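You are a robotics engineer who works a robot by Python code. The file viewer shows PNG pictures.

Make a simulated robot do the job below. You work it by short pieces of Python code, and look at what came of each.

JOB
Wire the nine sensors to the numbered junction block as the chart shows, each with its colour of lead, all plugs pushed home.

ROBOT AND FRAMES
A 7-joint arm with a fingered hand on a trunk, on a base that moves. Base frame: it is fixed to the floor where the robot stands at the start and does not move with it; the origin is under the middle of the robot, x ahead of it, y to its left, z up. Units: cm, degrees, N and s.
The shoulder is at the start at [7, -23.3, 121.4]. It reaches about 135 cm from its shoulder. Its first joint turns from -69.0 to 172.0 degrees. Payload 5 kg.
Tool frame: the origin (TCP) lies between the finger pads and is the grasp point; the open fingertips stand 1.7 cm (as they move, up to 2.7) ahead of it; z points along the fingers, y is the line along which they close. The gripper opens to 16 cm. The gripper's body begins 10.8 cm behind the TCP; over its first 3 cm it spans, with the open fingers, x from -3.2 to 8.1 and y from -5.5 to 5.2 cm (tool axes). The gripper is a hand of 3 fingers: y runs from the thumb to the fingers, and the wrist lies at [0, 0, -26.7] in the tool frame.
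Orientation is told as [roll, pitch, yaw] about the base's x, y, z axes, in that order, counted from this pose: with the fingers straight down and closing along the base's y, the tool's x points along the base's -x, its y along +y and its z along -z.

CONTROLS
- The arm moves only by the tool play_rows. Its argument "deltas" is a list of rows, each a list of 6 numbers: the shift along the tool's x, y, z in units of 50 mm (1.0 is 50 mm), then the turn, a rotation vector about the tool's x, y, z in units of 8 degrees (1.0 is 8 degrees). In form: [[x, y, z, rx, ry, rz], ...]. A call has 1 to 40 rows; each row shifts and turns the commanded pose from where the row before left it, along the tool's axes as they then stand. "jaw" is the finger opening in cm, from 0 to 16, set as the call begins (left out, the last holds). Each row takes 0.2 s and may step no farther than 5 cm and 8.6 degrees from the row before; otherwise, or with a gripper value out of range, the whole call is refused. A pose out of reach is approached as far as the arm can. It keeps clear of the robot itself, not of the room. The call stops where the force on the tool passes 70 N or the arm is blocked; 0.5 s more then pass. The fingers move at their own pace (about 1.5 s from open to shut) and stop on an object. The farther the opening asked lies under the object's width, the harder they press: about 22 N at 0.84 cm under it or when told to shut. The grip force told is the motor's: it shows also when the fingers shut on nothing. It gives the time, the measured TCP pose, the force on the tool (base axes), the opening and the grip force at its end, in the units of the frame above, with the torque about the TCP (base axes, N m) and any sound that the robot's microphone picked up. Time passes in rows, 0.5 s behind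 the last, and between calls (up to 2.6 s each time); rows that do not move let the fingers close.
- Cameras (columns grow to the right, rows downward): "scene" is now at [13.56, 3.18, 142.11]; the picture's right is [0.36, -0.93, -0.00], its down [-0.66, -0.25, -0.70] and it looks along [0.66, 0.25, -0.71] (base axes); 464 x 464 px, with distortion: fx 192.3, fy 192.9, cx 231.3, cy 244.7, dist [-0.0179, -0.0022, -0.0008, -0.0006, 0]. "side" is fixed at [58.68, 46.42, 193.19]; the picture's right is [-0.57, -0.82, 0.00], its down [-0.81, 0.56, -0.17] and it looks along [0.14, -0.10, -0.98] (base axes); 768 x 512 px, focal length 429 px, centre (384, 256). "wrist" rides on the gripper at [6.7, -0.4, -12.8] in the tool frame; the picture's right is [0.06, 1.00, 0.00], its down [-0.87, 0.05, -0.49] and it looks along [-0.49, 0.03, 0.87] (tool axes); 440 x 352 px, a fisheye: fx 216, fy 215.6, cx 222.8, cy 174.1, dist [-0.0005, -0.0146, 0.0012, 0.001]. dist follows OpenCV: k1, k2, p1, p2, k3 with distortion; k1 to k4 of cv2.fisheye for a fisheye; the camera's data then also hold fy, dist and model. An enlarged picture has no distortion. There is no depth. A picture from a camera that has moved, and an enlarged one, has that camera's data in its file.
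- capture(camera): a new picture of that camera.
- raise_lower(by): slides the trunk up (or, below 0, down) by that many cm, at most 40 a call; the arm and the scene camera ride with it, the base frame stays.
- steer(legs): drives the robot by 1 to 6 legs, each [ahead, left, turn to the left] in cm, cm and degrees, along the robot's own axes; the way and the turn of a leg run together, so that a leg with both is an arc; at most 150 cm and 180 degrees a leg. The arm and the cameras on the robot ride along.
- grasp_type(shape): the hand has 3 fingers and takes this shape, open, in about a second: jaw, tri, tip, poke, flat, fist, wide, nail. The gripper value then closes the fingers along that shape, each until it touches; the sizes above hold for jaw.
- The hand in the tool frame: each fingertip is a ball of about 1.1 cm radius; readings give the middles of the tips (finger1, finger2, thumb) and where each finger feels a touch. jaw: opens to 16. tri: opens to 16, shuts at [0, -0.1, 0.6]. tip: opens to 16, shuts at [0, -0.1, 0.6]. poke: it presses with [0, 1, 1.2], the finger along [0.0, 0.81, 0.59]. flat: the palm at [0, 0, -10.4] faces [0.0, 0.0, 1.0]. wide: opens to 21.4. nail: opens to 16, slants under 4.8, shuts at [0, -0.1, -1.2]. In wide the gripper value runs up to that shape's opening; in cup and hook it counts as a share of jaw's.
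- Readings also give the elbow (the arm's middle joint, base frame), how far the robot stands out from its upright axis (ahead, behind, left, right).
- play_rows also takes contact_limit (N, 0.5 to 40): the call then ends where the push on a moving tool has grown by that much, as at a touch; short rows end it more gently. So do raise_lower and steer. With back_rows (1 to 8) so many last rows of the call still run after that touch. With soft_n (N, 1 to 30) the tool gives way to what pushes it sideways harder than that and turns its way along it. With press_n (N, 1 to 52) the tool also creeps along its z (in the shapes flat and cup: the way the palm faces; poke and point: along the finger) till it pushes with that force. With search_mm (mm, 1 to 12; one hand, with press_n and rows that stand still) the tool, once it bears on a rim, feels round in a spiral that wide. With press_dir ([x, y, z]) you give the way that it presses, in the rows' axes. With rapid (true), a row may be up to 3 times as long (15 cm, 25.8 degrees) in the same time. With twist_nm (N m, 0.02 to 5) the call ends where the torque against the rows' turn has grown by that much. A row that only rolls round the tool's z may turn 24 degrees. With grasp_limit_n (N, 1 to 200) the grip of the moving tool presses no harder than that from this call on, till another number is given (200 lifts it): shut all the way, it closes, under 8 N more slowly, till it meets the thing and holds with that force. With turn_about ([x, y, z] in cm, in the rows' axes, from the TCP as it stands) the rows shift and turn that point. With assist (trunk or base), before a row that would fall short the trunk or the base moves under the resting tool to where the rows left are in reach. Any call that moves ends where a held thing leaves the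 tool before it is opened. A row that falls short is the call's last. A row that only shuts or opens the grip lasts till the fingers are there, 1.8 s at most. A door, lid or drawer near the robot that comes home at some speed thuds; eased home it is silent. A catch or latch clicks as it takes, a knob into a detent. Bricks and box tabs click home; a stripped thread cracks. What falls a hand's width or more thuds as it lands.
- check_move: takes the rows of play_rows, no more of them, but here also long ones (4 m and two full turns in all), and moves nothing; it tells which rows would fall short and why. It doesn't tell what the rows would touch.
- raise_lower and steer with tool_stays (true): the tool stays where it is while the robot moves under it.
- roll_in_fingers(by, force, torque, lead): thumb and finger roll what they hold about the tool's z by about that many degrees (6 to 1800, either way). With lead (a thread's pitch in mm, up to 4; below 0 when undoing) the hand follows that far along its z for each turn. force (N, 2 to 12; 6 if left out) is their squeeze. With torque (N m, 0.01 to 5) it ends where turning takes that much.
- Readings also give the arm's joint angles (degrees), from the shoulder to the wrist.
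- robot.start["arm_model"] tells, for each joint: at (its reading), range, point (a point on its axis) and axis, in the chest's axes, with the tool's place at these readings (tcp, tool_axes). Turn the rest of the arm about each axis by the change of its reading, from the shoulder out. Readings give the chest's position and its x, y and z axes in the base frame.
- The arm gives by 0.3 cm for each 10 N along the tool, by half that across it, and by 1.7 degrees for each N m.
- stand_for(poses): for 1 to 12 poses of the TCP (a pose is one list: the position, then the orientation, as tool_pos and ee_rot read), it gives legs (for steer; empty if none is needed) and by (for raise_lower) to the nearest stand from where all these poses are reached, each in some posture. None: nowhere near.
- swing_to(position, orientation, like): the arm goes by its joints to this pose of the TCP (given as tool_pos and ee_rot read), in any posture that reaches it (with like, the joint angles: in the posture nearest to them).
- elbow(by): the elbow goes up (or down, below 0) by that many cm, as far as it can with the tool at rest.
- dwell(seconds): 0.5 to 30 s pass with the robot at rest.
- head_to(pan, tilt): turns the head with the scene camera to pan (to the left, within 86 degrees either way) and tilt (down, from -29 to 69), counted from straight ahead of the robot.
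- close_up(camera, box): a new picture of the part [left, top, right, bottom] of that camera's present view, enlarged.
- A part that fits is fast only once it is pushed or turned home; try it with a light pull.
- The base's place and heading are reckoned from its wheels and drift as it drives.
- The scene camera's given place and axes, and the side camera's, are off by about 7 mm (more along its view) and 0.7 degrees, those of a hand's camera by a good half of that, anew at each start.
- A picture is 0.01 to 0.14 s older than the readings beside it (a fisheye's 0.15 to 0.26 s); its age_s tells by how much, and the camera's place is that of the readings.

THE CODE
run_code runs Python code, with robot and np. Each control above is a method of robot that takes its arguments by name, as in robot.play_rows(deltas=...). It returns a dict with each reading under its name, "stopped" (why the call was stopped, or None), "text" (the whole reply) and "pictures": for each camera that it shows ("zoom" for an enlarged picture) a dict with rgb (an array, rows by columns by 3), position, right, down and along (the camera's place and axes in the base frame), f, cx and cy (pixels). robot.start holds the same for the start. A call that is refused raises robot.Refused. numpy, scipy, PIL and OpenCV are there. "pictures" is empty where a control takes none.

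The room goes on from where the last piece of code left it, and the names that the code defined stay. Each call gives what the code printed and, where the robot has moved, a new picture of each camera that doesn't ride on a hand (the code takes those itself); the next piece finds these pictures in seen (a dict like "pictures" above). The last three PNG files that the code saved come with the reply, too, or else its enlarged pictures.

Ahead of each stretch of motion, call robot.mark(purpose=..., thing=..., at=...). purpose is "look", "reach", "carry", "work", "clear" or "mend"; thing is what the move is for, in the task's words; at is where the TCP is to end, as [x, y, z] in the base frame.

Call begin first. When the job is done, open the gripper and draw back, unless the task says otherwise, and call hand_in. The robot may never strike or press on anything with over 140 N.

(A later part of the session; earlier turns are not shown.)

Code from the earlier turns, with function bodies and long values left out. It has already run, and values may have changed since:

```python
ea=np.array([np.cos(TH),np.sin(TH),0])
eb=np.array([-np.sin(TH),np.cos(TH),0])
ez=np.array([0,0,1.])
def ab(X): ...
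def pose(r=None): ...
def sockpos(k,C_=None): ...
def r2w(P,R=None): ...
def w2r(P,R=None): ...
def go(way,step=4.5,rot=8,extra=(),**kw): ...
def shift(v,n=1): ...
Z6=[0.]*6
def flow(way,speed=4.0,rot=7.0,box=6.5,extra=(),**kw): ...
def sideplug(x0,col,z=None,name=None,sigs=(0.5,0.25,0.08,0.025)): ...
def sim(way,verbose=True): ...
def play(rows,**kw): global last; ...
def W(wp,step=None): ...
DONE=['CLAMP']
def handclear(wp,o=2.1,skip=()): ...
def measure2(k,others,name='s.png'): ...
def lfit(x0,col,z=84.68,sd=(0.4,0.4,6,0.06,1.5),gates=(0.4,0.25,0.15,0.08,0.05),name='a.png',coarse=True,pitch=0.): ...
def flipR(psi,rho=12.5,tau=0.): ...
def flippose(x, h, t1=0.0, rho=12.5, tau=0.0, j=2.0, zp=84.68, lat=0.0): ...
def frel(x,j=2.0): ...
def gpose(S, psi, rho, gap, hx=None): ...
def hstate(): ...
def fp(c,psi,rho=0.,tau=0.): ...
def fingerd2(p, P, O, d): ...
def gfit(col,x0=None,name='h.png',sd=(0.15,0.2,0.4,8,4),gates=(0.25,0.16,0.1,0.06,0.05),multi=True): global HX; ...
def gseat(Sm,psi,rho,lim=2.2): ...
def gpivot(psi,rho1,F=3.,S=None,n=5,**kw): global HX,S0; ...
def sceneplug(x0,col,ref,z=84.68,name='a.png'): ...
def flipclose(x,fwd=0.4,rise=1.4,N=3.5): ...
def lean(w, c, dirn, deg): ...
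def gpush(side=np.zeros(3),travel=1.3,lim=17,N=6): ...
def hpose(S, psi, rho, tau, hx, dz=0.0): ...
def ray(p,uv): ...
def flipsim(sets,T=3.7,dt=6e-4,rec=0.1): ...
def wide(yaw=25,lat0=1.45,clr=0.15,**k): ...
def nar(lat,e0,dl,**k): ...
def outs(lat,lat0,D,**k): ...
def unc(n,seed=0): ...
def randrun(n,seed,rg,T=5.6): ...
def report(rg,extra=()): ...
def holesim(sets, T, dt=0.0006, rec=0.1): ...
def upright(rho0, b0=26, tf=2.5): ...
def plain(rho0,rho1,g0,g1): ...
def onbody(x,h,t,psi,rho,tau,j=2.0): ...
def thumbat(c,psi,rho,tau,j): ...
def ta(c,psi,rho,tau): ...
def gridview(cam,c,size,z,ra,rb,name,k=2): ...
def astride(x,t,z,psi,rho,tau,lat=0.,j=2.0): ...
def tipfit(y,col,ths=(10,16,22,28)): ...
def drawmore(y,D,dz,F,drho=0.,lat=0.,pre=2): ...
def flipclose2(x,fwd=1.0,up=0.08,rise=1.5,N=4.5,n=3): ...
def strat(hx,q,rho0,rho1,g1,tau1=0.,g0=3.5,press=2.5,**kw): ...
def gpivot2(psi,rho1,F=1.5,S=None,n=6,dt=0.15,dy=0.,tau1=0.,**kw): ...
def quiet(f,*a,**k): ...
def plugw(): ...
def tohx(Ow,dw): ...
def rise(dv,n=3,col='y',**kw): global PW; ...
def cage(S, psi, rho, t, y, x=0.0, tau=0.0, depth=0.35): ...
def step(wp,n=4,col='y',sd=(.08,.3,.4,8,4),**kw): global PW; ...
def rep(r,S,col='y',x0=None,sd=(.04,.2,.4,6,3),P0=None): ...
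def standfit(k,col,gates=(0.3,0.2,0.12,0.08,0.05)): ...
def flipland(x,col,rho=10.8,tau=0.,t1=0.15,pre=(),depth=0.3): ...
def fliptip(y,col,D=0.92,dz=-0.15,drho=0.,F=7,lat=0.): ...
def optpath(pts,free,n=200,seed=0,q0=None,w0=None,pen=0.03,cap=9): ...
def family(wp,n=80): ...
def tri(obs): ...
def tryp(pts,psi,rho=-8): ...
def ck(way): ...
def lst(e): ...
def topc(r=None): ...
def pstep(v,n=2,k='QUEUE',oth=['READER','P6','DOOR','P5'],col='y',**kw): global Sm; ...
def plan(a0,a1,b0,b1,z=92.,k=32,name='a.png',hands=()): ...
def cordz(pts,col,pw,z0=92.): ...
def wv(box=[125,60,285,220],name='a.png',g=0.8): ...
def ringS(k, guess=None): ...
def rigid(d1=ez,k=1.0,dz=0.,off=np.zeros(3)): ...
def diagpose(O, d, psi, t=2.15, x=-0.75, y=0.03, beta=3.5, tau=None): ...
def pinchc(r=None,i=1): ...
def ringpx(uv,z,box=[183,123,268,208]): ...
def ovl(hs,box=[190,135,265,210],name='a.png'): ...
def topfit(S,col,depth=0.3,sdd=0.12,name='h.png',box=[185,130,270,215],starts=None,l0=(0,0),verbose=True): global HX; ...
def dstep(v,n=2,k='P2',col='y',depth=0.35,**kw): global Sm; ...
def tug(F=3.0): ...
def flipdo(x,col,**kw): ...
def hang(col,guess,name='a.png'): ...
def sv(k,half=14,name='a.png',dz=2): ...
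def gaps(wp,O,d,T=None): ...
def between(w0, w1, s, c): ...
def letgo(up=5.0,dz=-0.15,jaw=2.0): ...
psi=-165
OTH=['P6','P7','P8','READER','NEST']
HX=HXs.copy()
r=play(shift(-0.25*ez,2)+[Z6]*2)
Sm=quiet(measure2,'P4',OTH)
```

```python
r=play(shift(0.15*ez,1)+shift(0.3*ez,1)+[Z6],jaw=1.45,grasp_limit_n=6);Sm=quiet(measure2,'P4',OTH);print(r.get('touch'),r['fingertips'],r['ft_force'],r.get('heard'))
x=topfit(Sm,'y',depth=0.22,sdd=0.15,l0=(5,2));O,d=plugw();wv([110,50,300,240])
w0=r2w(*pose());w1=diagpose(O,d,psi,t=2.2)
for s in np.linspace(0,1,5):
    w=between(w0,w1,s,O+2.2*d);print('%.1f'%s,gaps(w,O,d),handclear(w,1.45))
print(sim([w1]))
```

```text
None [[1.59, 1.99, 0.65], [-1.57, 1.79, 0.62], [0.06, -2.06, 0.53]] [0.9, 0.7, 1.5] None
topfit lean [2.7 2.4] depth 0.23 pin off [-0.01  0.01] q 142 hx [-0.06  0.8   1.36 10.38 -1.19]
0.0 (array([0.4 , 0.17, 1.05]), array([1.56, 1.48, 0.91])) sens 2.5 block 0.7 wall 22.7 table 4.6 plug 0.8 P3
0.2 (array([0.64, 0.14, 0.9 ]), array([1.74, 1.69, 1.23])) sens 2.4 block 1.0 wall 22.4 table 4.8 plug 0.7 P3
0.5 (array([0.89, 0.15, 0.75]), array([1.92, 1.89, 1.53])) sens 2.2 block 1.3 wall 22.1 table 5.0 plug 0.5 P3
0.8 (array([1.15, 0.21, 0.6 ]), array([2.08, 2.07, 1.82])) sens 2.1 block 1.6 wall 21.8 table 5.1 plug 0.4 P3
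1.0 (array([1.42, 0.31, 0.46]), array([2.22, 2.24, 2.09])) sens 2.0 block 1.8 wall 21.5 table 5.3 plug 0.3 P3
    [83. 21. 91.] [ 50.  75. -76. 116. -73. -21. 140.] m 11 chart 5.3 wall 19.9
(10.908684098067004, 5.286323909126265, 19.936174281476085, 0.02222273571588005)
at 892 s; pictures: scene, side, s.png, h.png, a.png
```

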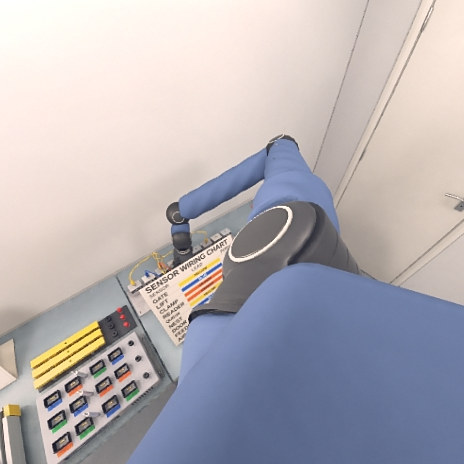

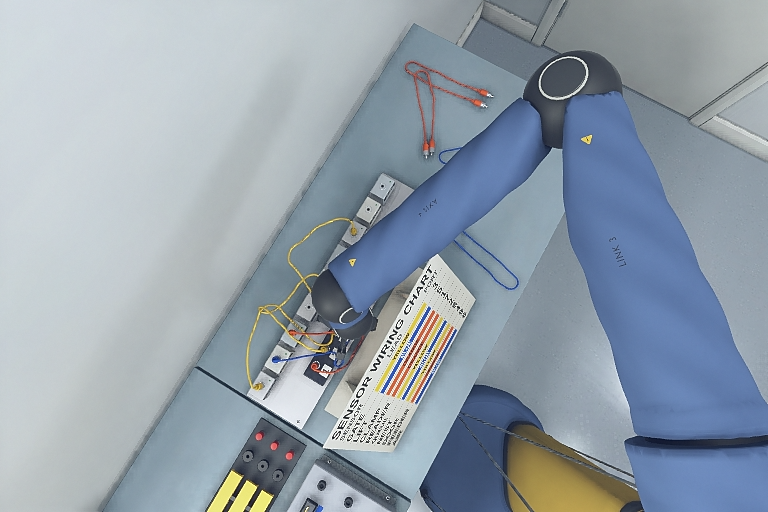

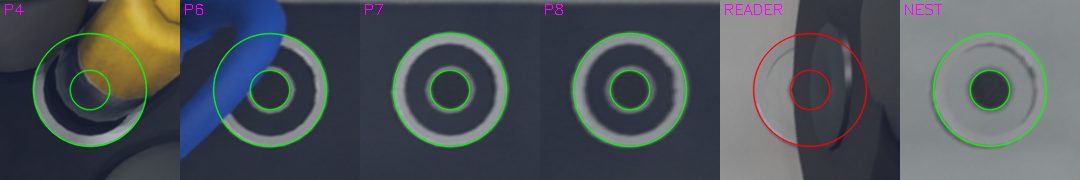

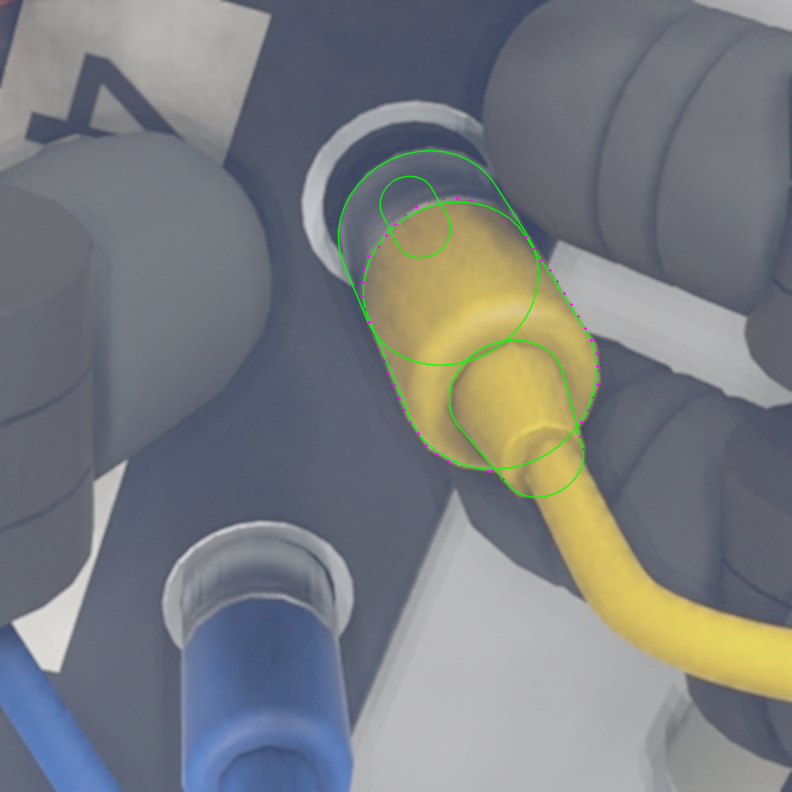

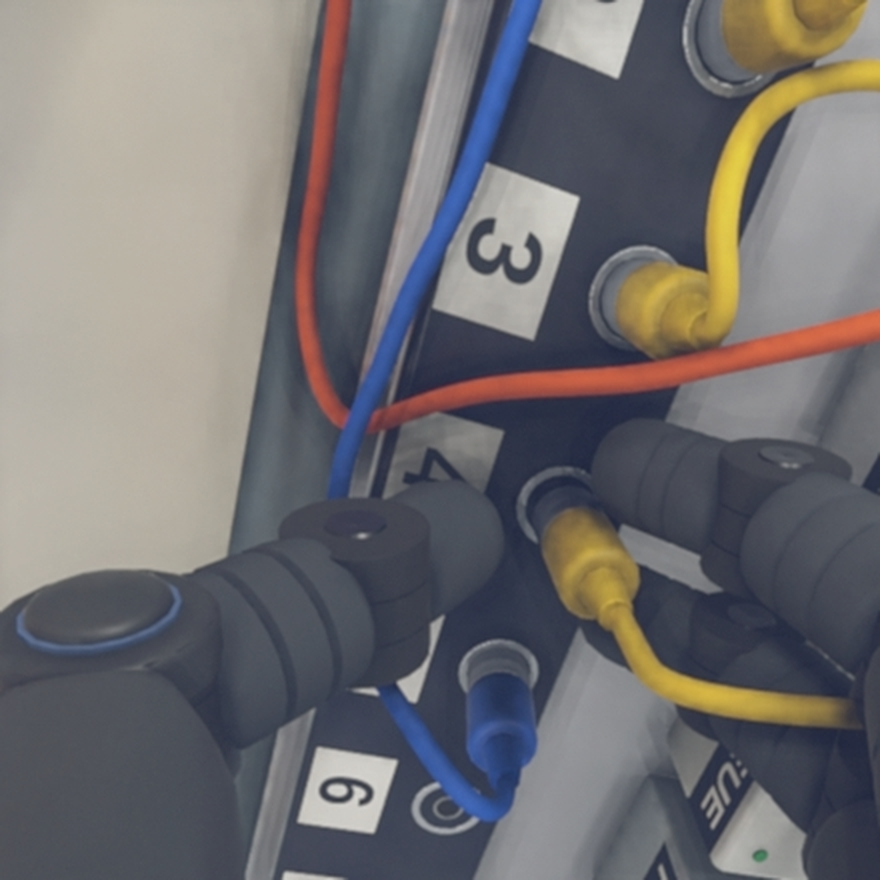

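```python
psi=-177;c=O+2.25*d;R1=flipR(psi,-1,0);w1=(c-R1@np.array([-0.78,0.12,0.55]),R1)
for s in np.linspace(0,1,5):
    w=between(w0,w1,s,c);print('%.1f'%s,gaps(w,O,d),handclear(w,1.45))
m=sim([w1]);assert m[0]>3 and m[1]>2
r=go([W(between(w0,w1,s,c)) for s in (0.33,0.66,1)],rot=6,extra=[Z6])
Sm=quiet(measure2,'P4',OTH);x=topfit(Sm,'y',depth=0.23,sdd=0.12,l0=(3,2));O,d=plugw();print(gaps(r2w(*pose()),O,d),r.get('touch'))
```

```text
0.0 (array([0.4 , 0.17, 1.05]), array([1.56, 1.48, 0.91])) sens 2.5 block 0.7 wall 22.7 table 4.6 plug 0.8 P3
0.2 (array([0.63, 0.11, 0.93]), array([1.78, 1.69, 1.24])) sens 2.4 block 1.0 wall 22.5 table 4.9 plug 0.7 P3
0.5 (array([0.88, 0.1 , 0.8 ]), array([1.99, 1.89, 1.55])) sens 2.3 block 1.3 wall 22.2 table 5.0 plug 0.7 P3
0.8 (array([1.13, 0.14, 0.68]), array([2.18, 2.08, 1.86])) sens 2.2 block 1.6 wall 21.9 table 5.2 plug 0.7 P3
1.0 (array([1.39, 0.22, 0.55]), array([2.37, 2.26, 2.16])) sens 2.1 block 1.9 wall 21.6 table 5.4 plug 0.8 P3
    [83. 21. 91.] [ 49.  76. -75. 117. -71. -21. 151.] m 13 chart 3.7 wall 20.2
t 893.1 stopped: None
  tool_pos [66.61, 52.75, 90.89] | ee_rot [1.0, 0.5, -62.1] | ft_force [-0.7, -0.1, -0.1] | torque [-0.02, 0.0, 0.01] | opening 1.55 | grip_force 0.1 | fingertips [[1.51, 1.79, 0.65], [-1.57, 1.79, 0.62], [-0.07, -1.99, 0.4]] | joint angles [48.5, 76.4, -75.1, 117.0, -69.8, -20.5, 150.1] | elbow [68.39, 12.36, 141.28]
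  * joints allow a turn about the tool's z of [20.0, -320.0]
   pinch ab [82.75 20.09 90.35] psi 68.6 tilt 0.9 roll -2.0 elbow ab [ 67. -17. 141.] chart 4.9 wall 20.6
topfit lean [4.2 4.4] depth 0.30 pin off [-0.01  0.03] q 134 hx [-0.7   0.21  2.27  5.42 -4.69]
(array([1.08, 0.17, 0.51]), array([2.55, 2.33, 2.31])) None
at 893 s; pictures: scene, side, s.png, h.png
```

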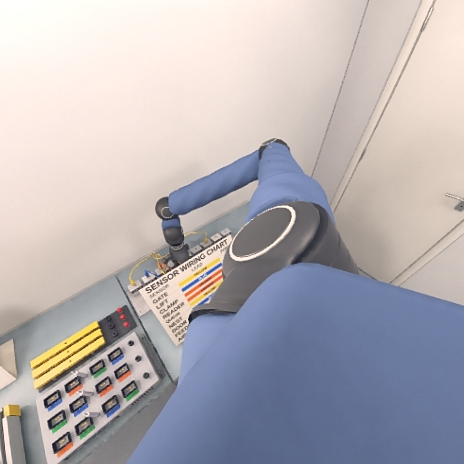

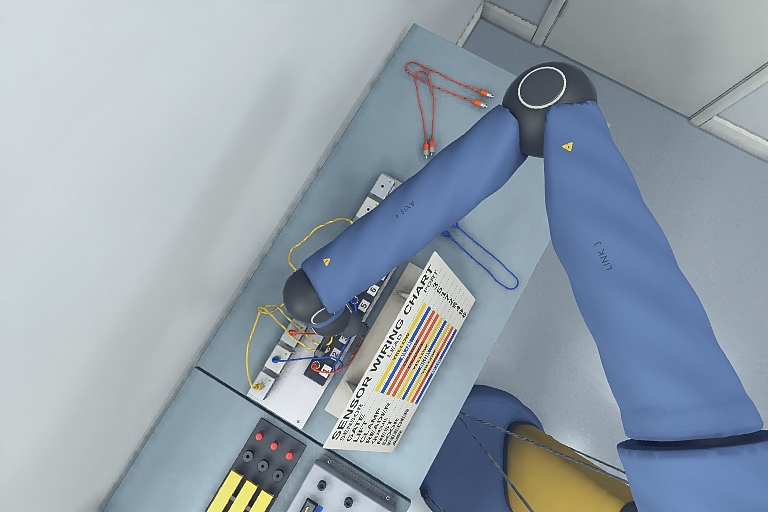

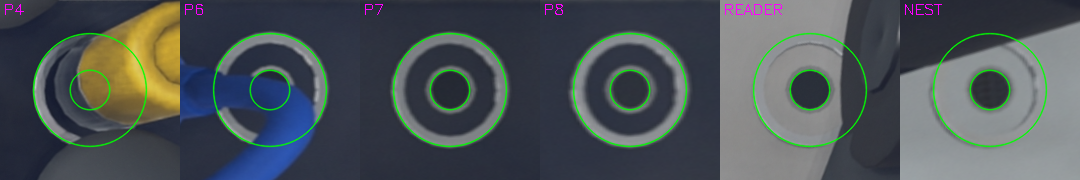

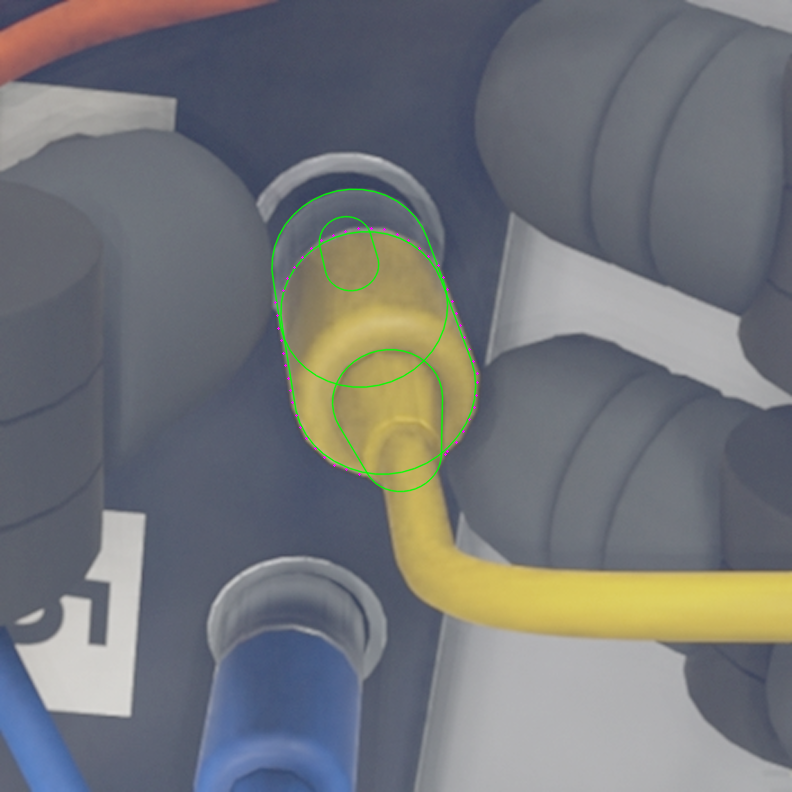

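```python
P,R=pose();v=R@np.array([-0.02,-0.16,0]);v[2]=0
r=play(shift(v,1)+[Z6]*2,jaw=0,grasp_limit_n=6);print(r.get('touch'),r['fingertips'],r['ft_force'],r['grip_force'])
Sm=quiet(measure2,'P4',OTH);x=topfit(Sm,'y',depth=0.25,sdd=0.12,l0=(2,2))
t=r.get('touch') or [None]*3
if t[1] and t[2] and HX[0]<-0.6:
    v=-0.045*(x[3]*ea+x[4]*eb)+R@np.array([0.04,-0.12,0]);v[2]=-0.15
    x=dstep(v,n=2,k='P4',depth=0.3,jaw=0,grasp_limit_n=16)
```

```text
[None, [-1.11, 0.71, 0.71], [-0.42, -0.58, 0.52]] [[1.45, 0.59, 0.65], [-1.51, 1.67, 0.66], [0.02, -1.65, 0.46]] [-0.6, -0.7, 1.1] 3.0
topfit lean [1.3 2.3] depth 0.38 pin off [0.04 0.04] q 107 hx [-0.71  0.22  2.25  2.4  -2.58]
heard None None F [ 1.   -0.06  1.19] down 0.01 z 90.62 [None, [-1.21, 0.91, 0.7], [-0.23, -0.42, 0.37]] [0.24, 1.5, -1.24] 7.7
topfit lean [2.3 1.5] depth 0.40 pin off [0.03 0.01] q 75 hx [-0.73  0.35  2.2   3.37 -1.77]
at 895 s; pictures: scene, side, s.png, h.png
```

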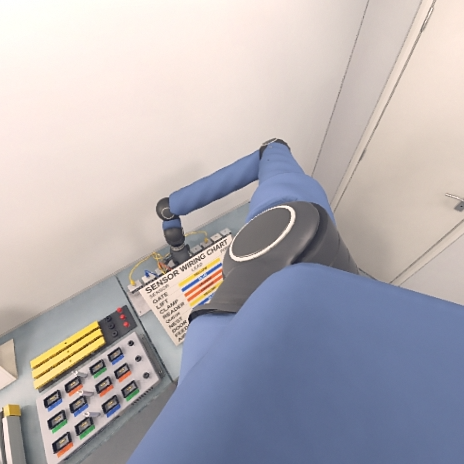

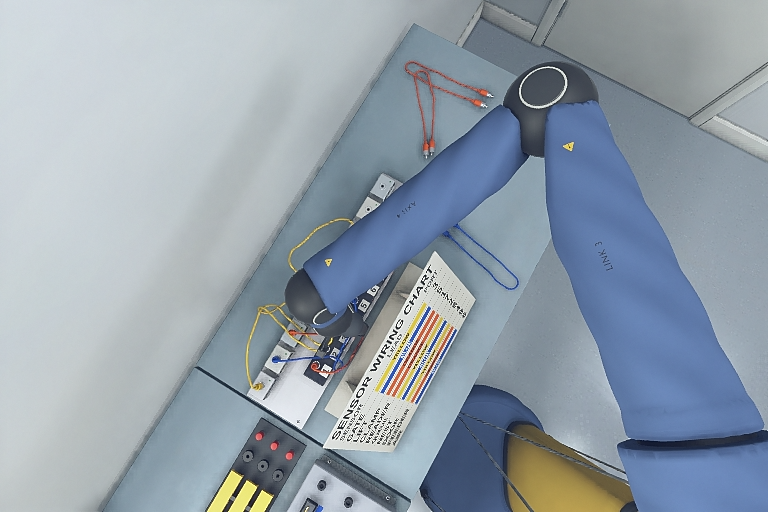

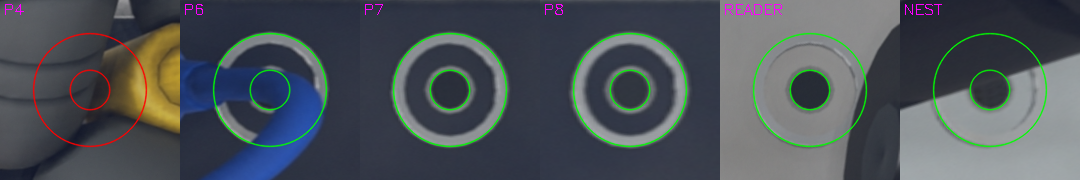

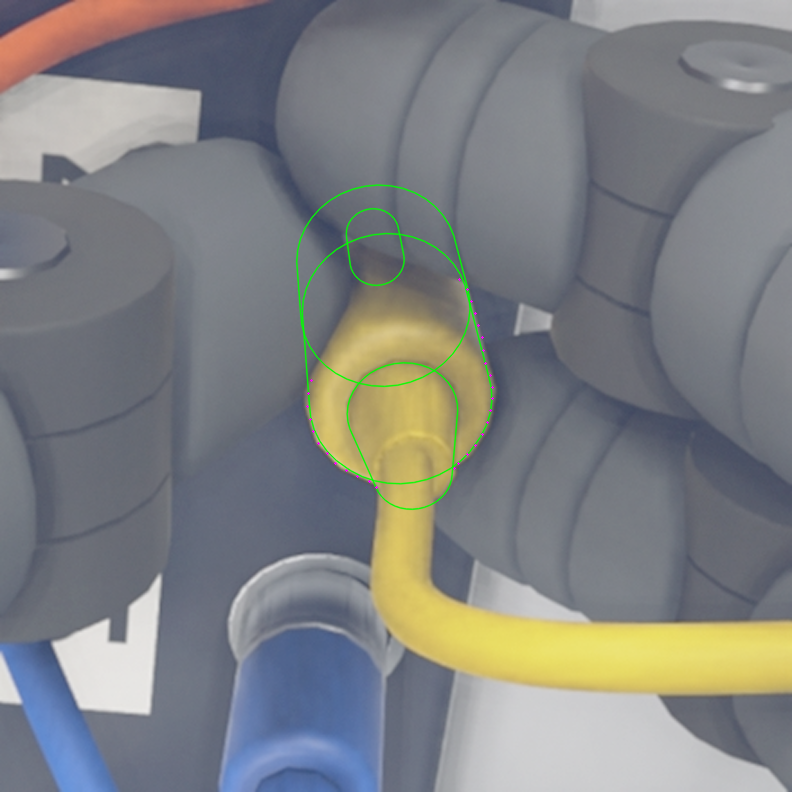

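```python
P0=pose()[0].copy();r=play(shift(-0.1*ea-0.06*eb,1)+[Z6]+shift(-0.8*ez,4)+[Z6]*2,jaw=0,grasp_limit_n=16,contact_limit=12)
print('heard',r.get('heard'),r['stopped'],'F',ab(np.array(r.get('mean force',r['ft_force']))),'down %.2f'%(P0[2]-pose()[0][2]),r.get('touch'),[t[1] for t in r['fingertips']],r['grip_force'])
Sm=quiet(measure2,'P4',OTH);x=topfit(Sm,'y',depth=0.45,sdd=0.2)
```

```text
heard None None F [ 1.22 -1.26 10.13] down 0.60 [None, [-1.04, 0.97, 0.58], [-0.02, -0.25, 0.36]] [0.01, 1.57, -1.11] 16.1
topfit lean [2.1 1.2] depth 0.60 pin off [0.04 0.01] q 72 hx [-0.64  0.45  1.91  3.51 -1.39]
at 897 s; pictures: scene, side, s.png, h.png
```

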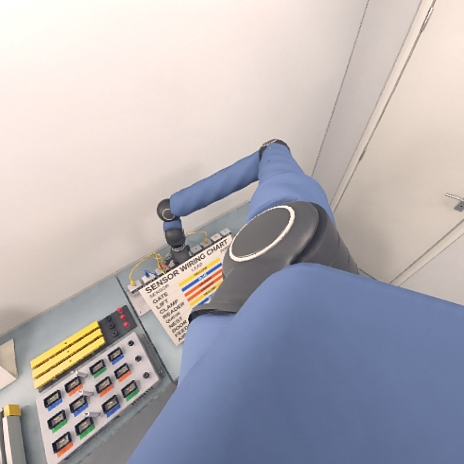

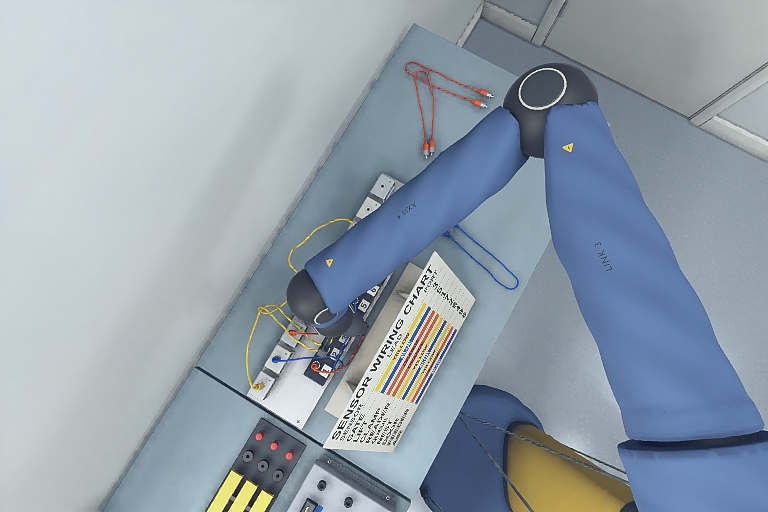

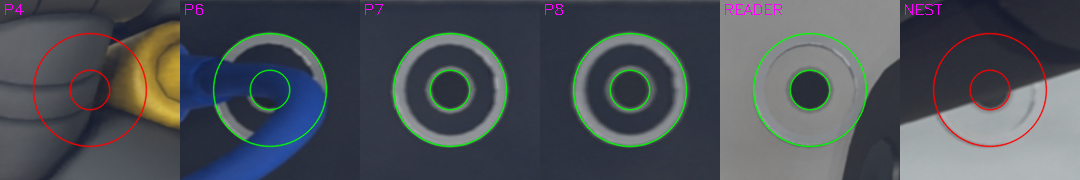

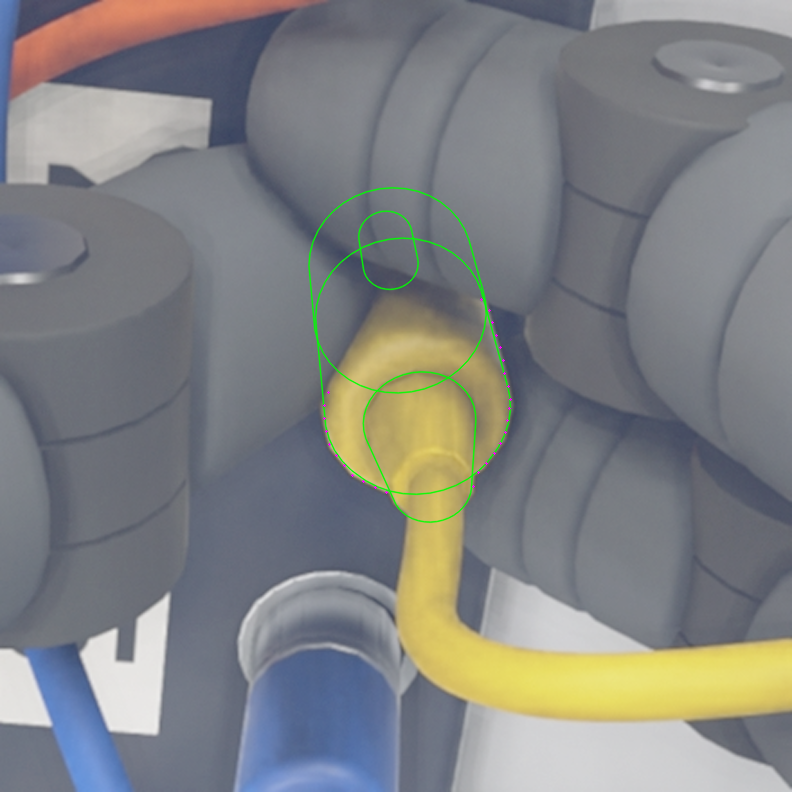

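```python
x=dstep(-0.5*ez-0.03*ea-0.07*eb,n=3,k='P4',depth=0.8,contact_limit=8);print(handclear(r2w(*pose()),0.5))
```

```text
heard snap None F [ 0.24 -1.58 13.91] down 0.20 z 89.82 [None, [-1.06, 1.04, 0.61], [-0.13, -0.28, 0.36]] [0.01, 1.57, -1.11] 15.8
topfit lean [1.8 0.1] depth 0.87 pin off [0.03 0.01] q 76 hx [-0.65  0.46  1.87  2.98 -0.29]
sens 2.2 block 0.8 wall 22.2 table 4.3 plug 0.6 P3
at 898 s; pictures: scene, side, s.png, h.png
```

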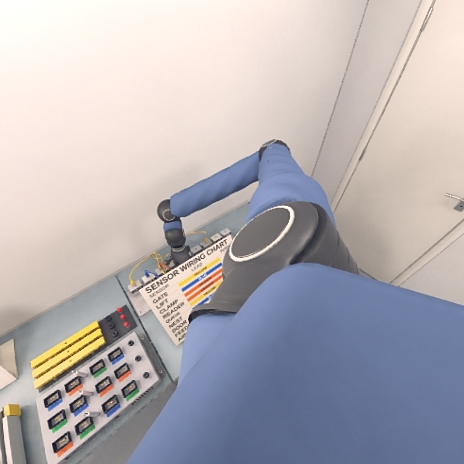

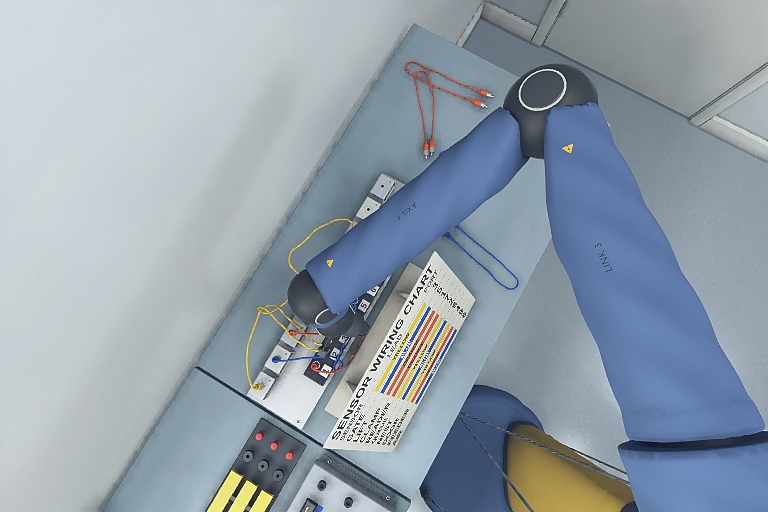

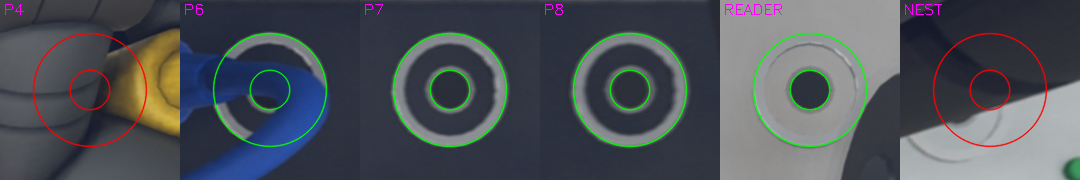

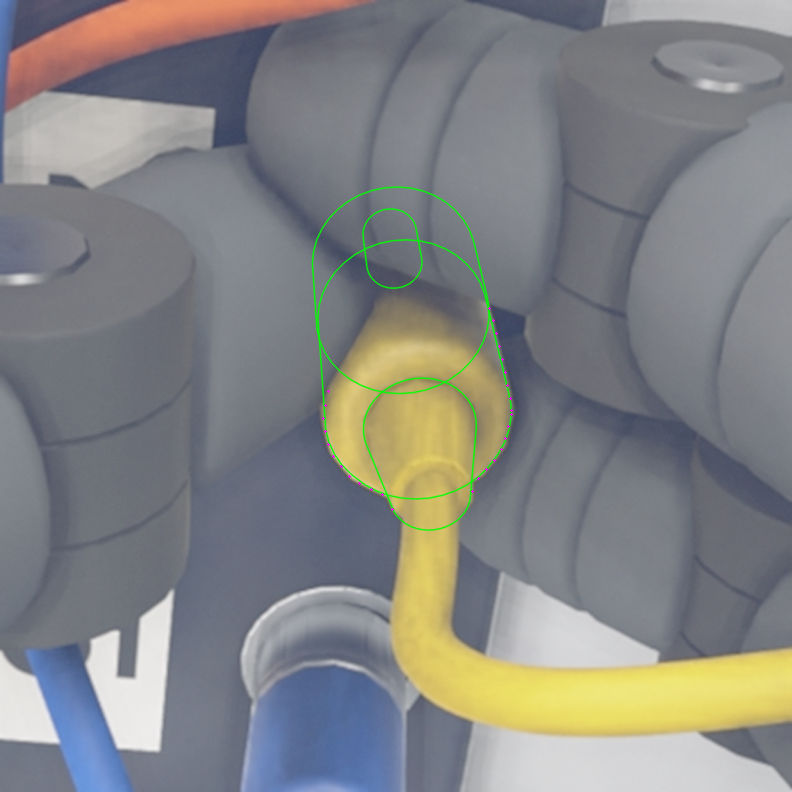

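```python
robot.mark(purpose='work',thing='light pull on the yellow plug in port 4',at=[float(v) for v in pose()[0]+0.2*ez])
x=dstep(0.85*ez,n=3,k='P4',depth=0.85)
im=plan(56,110,-62,12,z=85,k=13,name='a.png')
```

```text
heard None None F [ 0.33  0.16 -0.21] down -0.14 z 89.96 [None, [-0.99, 0.91, 0.71], [-0.13, -0.4, 0.52]] [0.1, 1.57, -1.26] 7.3
topfit lean [ 1.9 -0.8] depth 0.92 pin off [0.02 0.01] q 73 hx [-0.66  0.44  2.07  2.88  0.46]
at 899 s; pictures: scene, side, s.png, h.png, a.png
```

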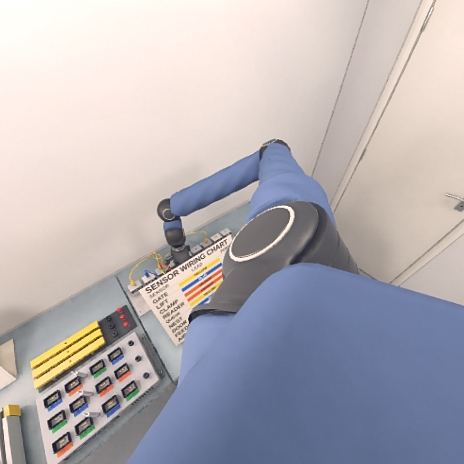

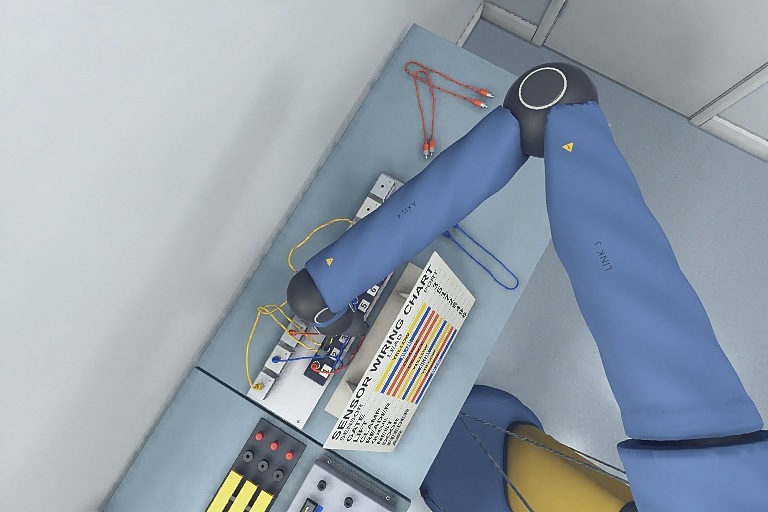

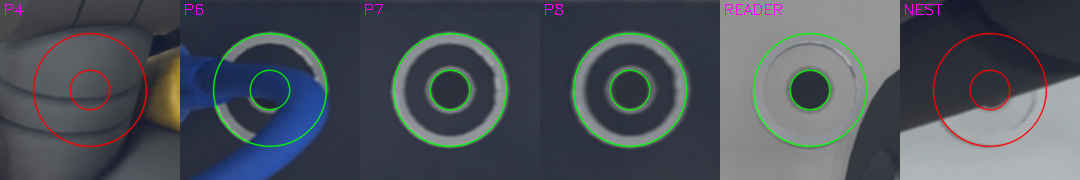

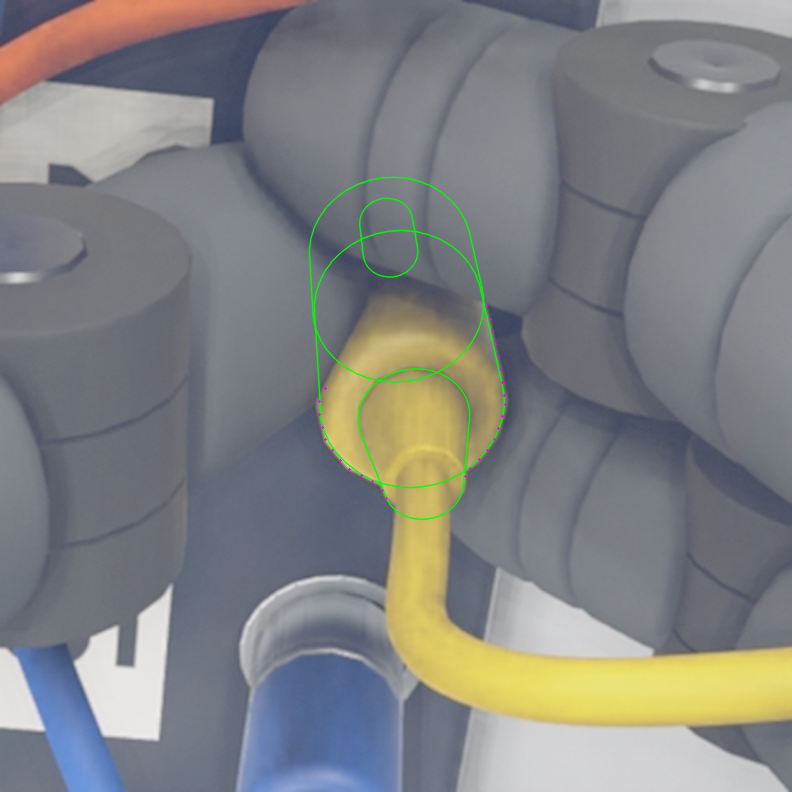

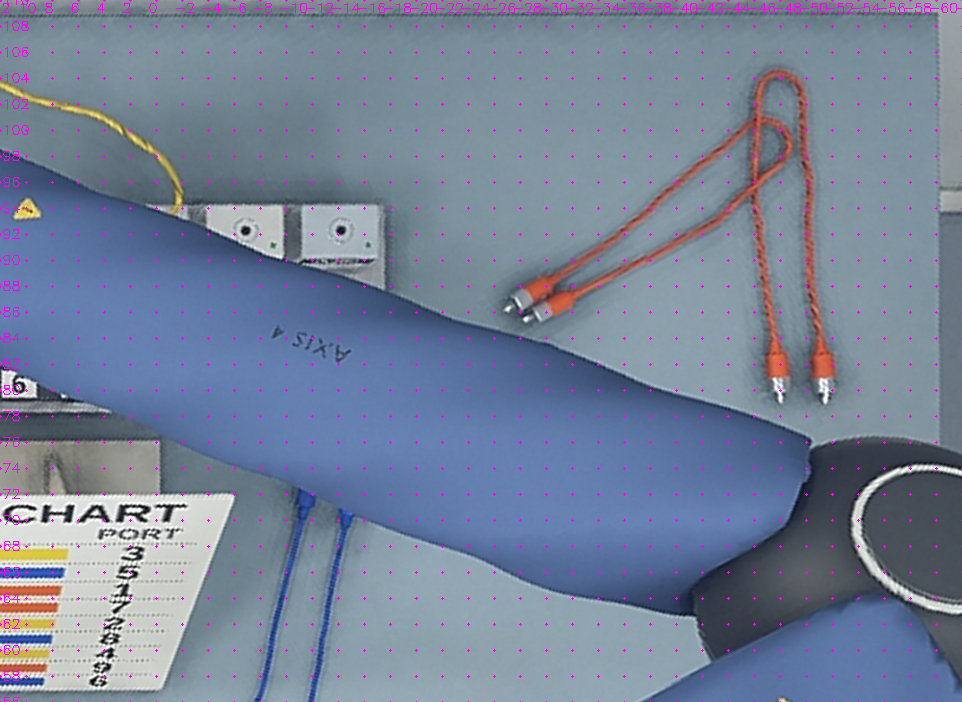

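```python
x=dstep(0.27*ez,n=1,k='P4',depth=0.85)
```

```text
heard None None F [-0.7   0.15  0.04] down -0.33 z 90.29 [None, [-1.0, 0.95, 0.71], [-0.11, -0.43, 0.49]] [0.1, 1.57, -1.26] 7.6
topfit lean [ 2.2 -0.2] depth 0.90 pin off [0.01 0.  ] q 66 hx [-0.61  0.41  2.35  3.2  -0.21]
at 900 s; pictures: scene, side, s.png, h.png
```

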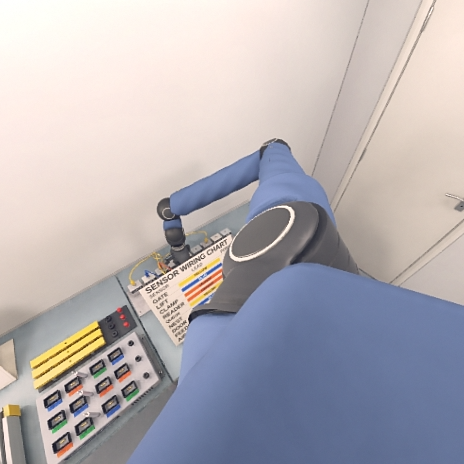

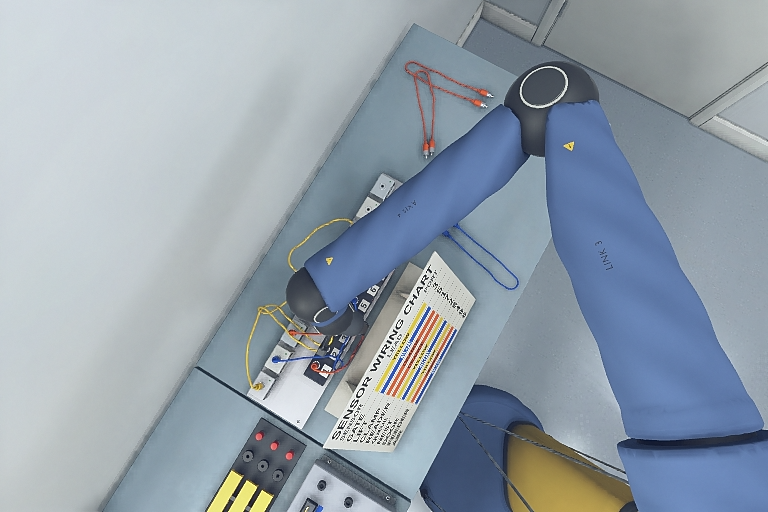

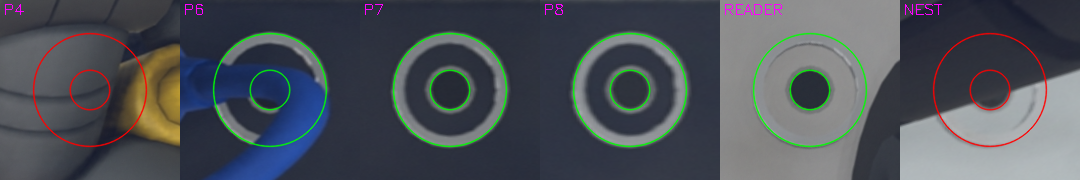

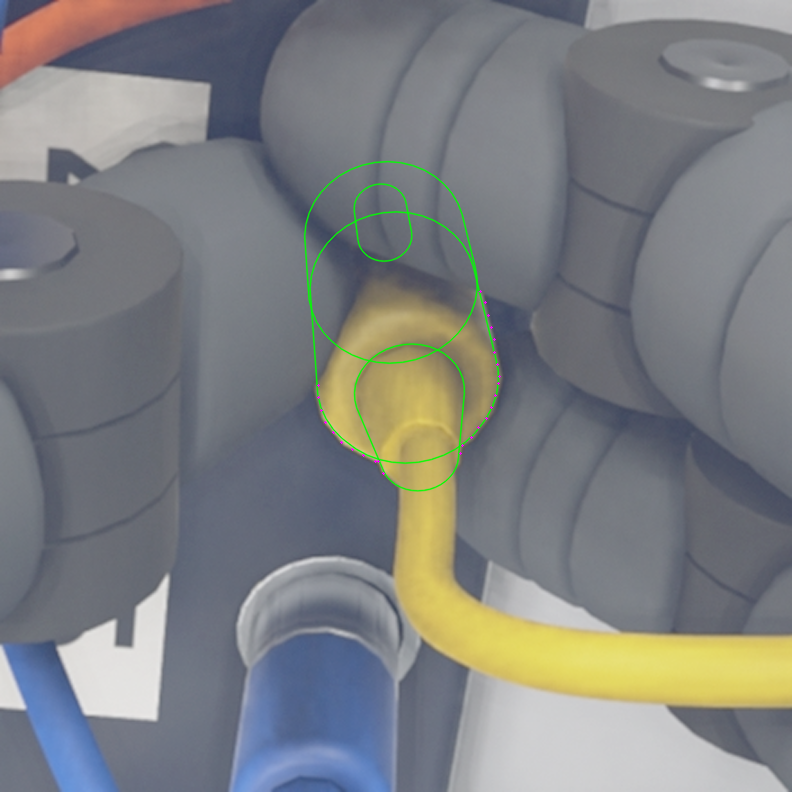

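```python
DONE.append('P4')
im=plan(90,108,-54,-38,z=84.3,k=52,name='a.png');im=plan(80,94,-38,-22,z=84.7,k=52,name='b.png')
```

```text
at 900 s; pictures: a.png, b.png
```

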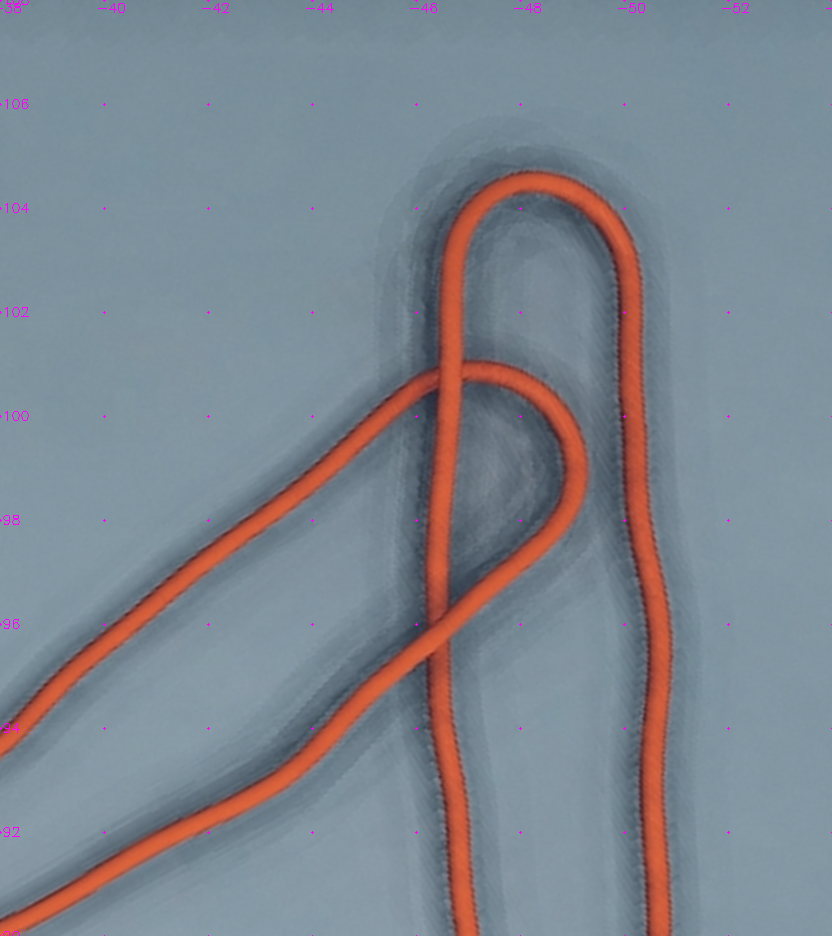

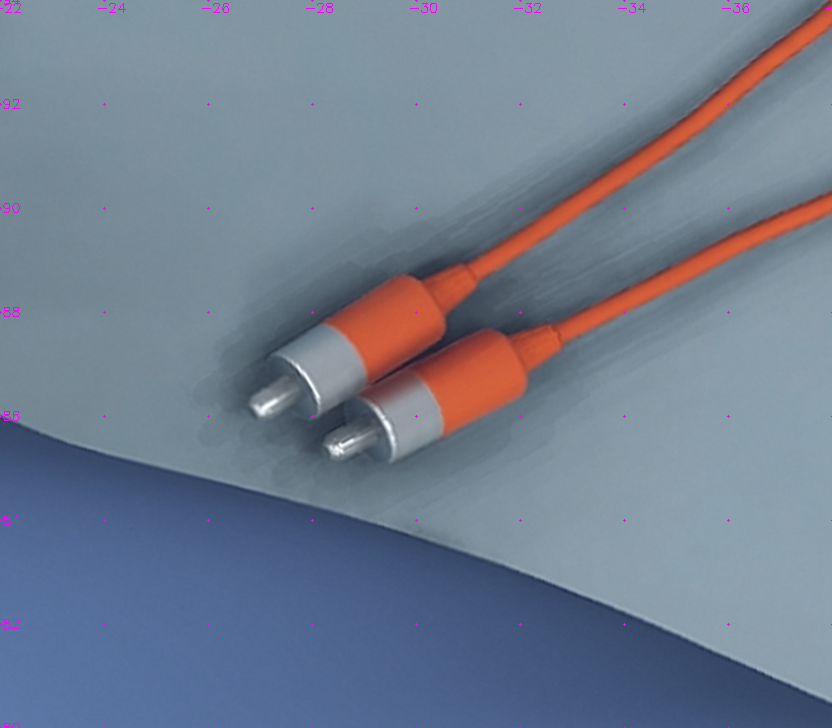

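```python
x2=sideplug(np.array([79.8,-51.5,-175.]),'o',name='b.png');x1=sideplug(np.array([79.8,-48.1,-174.]),'o')
P,R=r2w(*pose())
way=[(P+5*ez,R),(P+11*ez+1.5*ea,R),fp((86,5,103),-177,0,0),fp((84,-25,101),-176,5,0),fp((82.5,-46,94),-175,10,0),flippose(x2,3.5,rho=11),flippose(x2,1.0,rho=11)]
print(sim(way));[print(handclear(w,2.0)) for w in way[1:]]
S=sockpos('READER')
lift=[fp((83,-51,95),-172,12,3),fp((88,-50,106),-150,14,15),fp((94,-50,117),-120,15,30),fp((99,-51,129),-90,16,42),fp((101,-35,130),-90,16,44),fp((102,-15,129),-90,16,45),fp((102,-7,124),-95,14,42),fp((102,2,118),-115,5,32),fp((101,11,110),-145,-8,15),fp((98,20,102),-168,-18,2),gpose(S,-170,-24,3,hx=np.array([0,0.5,1.9,26,0]))]
print(sim(way+lift));[print(handclear(w,0.9)) for w in lift[-4:]]
```

```text
side fit [  79.81  -51.63 -173.25] 10.4
side fit [  79.82  -48.14 -172.8 ] 12.0
    [82. 20. 95.] [ 51.  78. -73. 120. -74. -18. 153.] m 10 chart 4.9 wall 20.7
    [ 84.  20. 101.] [ 55.  79. -70. 122. -80. -14. 155.] m 4 chart 5.8 wall 20.0
    [ 86.   5. 104.] [ 53.  93. -71. 116. -74.  -6. 137.] m 5 chart 7.4 wall 18.7
    [ 84. -25. 102.] [ 47. 105. -80.  93. -63.   9. 104.] m 12 chart 9.2 wall 18.8
    [ 82. -46.  95.] [ 40.  96. -88.  59. -60.  25.  81.] m 22 chart 26.0 wall 16.5
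    [ 82. -51.  90.] [ 37.  88. -91.  43. -58.  32.  74.] m 25 chart 35.6 wall 15.9
    [ 82. -51.  88.] [ 35.  86. -93.  41. -55.  34.  75.] m 29 chart 33.7 wall 16.0
(3.5449287616212635, 4.916029305176444, 15.910726231032015, 0.006726136987996748)
sens 10.2 block 12.3 wall 20.3 table 15.8 plug 6.7 P4
sens 12.1 block 14.6 wall 18.3 table 18.1 plug 7.3 DOOR
sens 12.9 block 21.0 wall 19.9 table 15.9 plug 24.3 DOOR
sens 28.1 block 37.2 wall 19.8 table 8.8 plug 41.0 DOOR
sens 30.7 block 39.9 wall 19.7 table 4.2 plug 45.2 DOOR
sens 29.7 block 39.0 wall 19.7 table 1.7 plug 44.7 DOOR
    [82. 20. 95.] [ 51.  78. -73. 120. -74. -18. 153.] m 10 chart 4.9 wall 20.7
    [ 84.  20. 101.] [ 55.  79. -70. 122. -80. -14. 155.] m 4 chart 5.8 wall 20.0
    [ 86.   5. 104.] [ 53.  93. -71. 116. -74.  -6. 137.] m 5 chart 7.4 wall 18.7
    [ 84. -25. 102.] [ 47. 105. -80.  93. -63.   9. 104.] m 12 chart 9.2 wall 18.8
    [ 82. -46.  95.] [ 40.  96. -88.  59. -60.  25.  81.] m 22 chart 26.0 wall 16.5
    [ 82. -51.  90.] [ 37.  88. -91.  43. -58.  32.  74.] m 25 chart 35.6 wall 15.9
    [ 82. -51.  88.] [ 35.  86. -93.  41. -55.  34.  75.] m 29 chart 33.7 wall 16.0
    [ 83. -51.  96.] [ 42.  92. -88.  49. -65.  23.  71.] m 19 chart 36.5 wall 14.7
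    [ 88. -50. 107.] [ 46. 102. -77.  68. -68.  -2.  60.] m 16 chart 40.4 wall 14.2
    [ 94. -50. 118.] [ 47. 113. -76.  85. -50. -12.  40.] m 18 chart 42.8 wall 15.7
    [ 99. -51. 129.] [ 51. 122. -79.  85. -27.   2.  12.] m 25 chart 45.5 wall 15.4
    [101. -35. 130.] [ 50. 123. -71. 103. -33. -13.  21.] m 24 chart 41.4 wall 13.8
    [102. -15. 129.] [ 47. 115. -59. 118. -48. -30.  39.] m 25 chart 30.9 wall 12.9
    [102.  -7. 124.] [ 43. 105. -52. 121. -63. -37.  54.] m 21 chart 26.4 wall 12.2
    [102.   2. 119.] [ 43.  86. -42. 115. -92. -34.  82.] m -8 chart 25.1 wall 10.0
    [101.  11. 111.] [ 43.  78. -42. 109. -92. -25. 108.] m -11 chart 22.8 wall 8.7
    [ 98.  20. 103.] [ 34.  76. -43. 114. -75. -28. 133.] m -4 chart 16.6 wall 9.6
    [91. 22. 96.] [ 24.  79. -47. 122. -58. -39. 135.] m 14 chart 6.0 wall 15.1
(-10.518426670552252, 4.916029305176444, 8.748193739803824, 0.009488064935457648)
sens 27.3 block 33.2 wall 6.2 table 32.2 plug 22.8 DOOR
sens 19.7 block 25.9 wall 5.3 table 24.9 plug 16.1 QUEUE
sens 10.8 block 17.2 wall 8.3 table 17.4 plug 7.6 QUEUE
sens 3.9 block 7.9 wall 16.0 table 11.0 plug 3.6 P4
at 900 s; pictures: b.png
```

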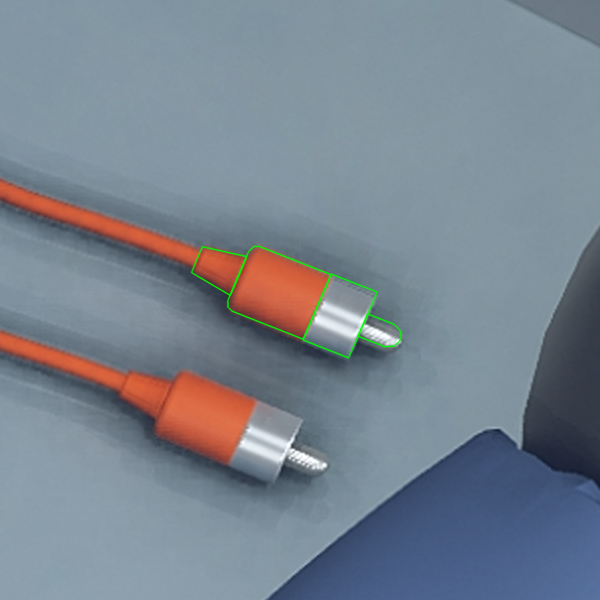

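```python
robot.mark(purpose='clear',thing='yellow plug in port 4',at=[float(v) for v in pose()[0]+5*ez])
letgo(dz=0.1)
robot.mark(purpose='reach',thing='orange lead for READER',at=[float(v) for v in w2r(*way[-1])[0]])
r=flow([W(w) for w in way[1:-1]]+[W(way[-1],1.2)],extra=[Z6])
x=lfit(x2,'o',z=84.72,sd=(.5,.5,6,.25,.3));o=frel(x)
im=plan(72,110,-18,40,z=90.5,k=17,name='b.png')
```

```text
let go None [-0.25  0.89  0.6 ] None None
rows 30
t 909.0 stopped: None
  tool_pos [95.71, -13.43, 87.64] | ee_rot [-10.9, -0.2, -58.7] | ft_force [0.0, -0.6, -1.1] | torque [0.01, 0.01, 0.02] | opening 2.08 | grip_force 0.0 | fingertips [[1.46, 1.99, 0.76], [-1.55, 1.99, 0.62], [-0.06, -2.15, 0.51]] | joint angles [32.9, 87.4, -91.1, 44.1, -53.1, 33.6, 77.4] | elbow [64.49, 2.95, 145.97]
  * joints allow a turn about the tool's z of [100.0, -250.0]
   pinch ab [ 81.25 -52.21  87.14] psi 71.3 tilt -4.9 roll -12.5 elbow ab [ 60. -23. 146.] chart 34.9 wall 17.2
lfit [  79.4   -51.56 -174.84   84.61    0.08] n 150 q 143 rms 0.007
   t/lat/up  thumb [-0.28 -0.12  2.93] f1 [3.83 1.47 2.08] f2 [ 3.92 -1.53  2.06]  yaw err 1.2
at 909 s; pictures: scene, side, a.png, b.png
```

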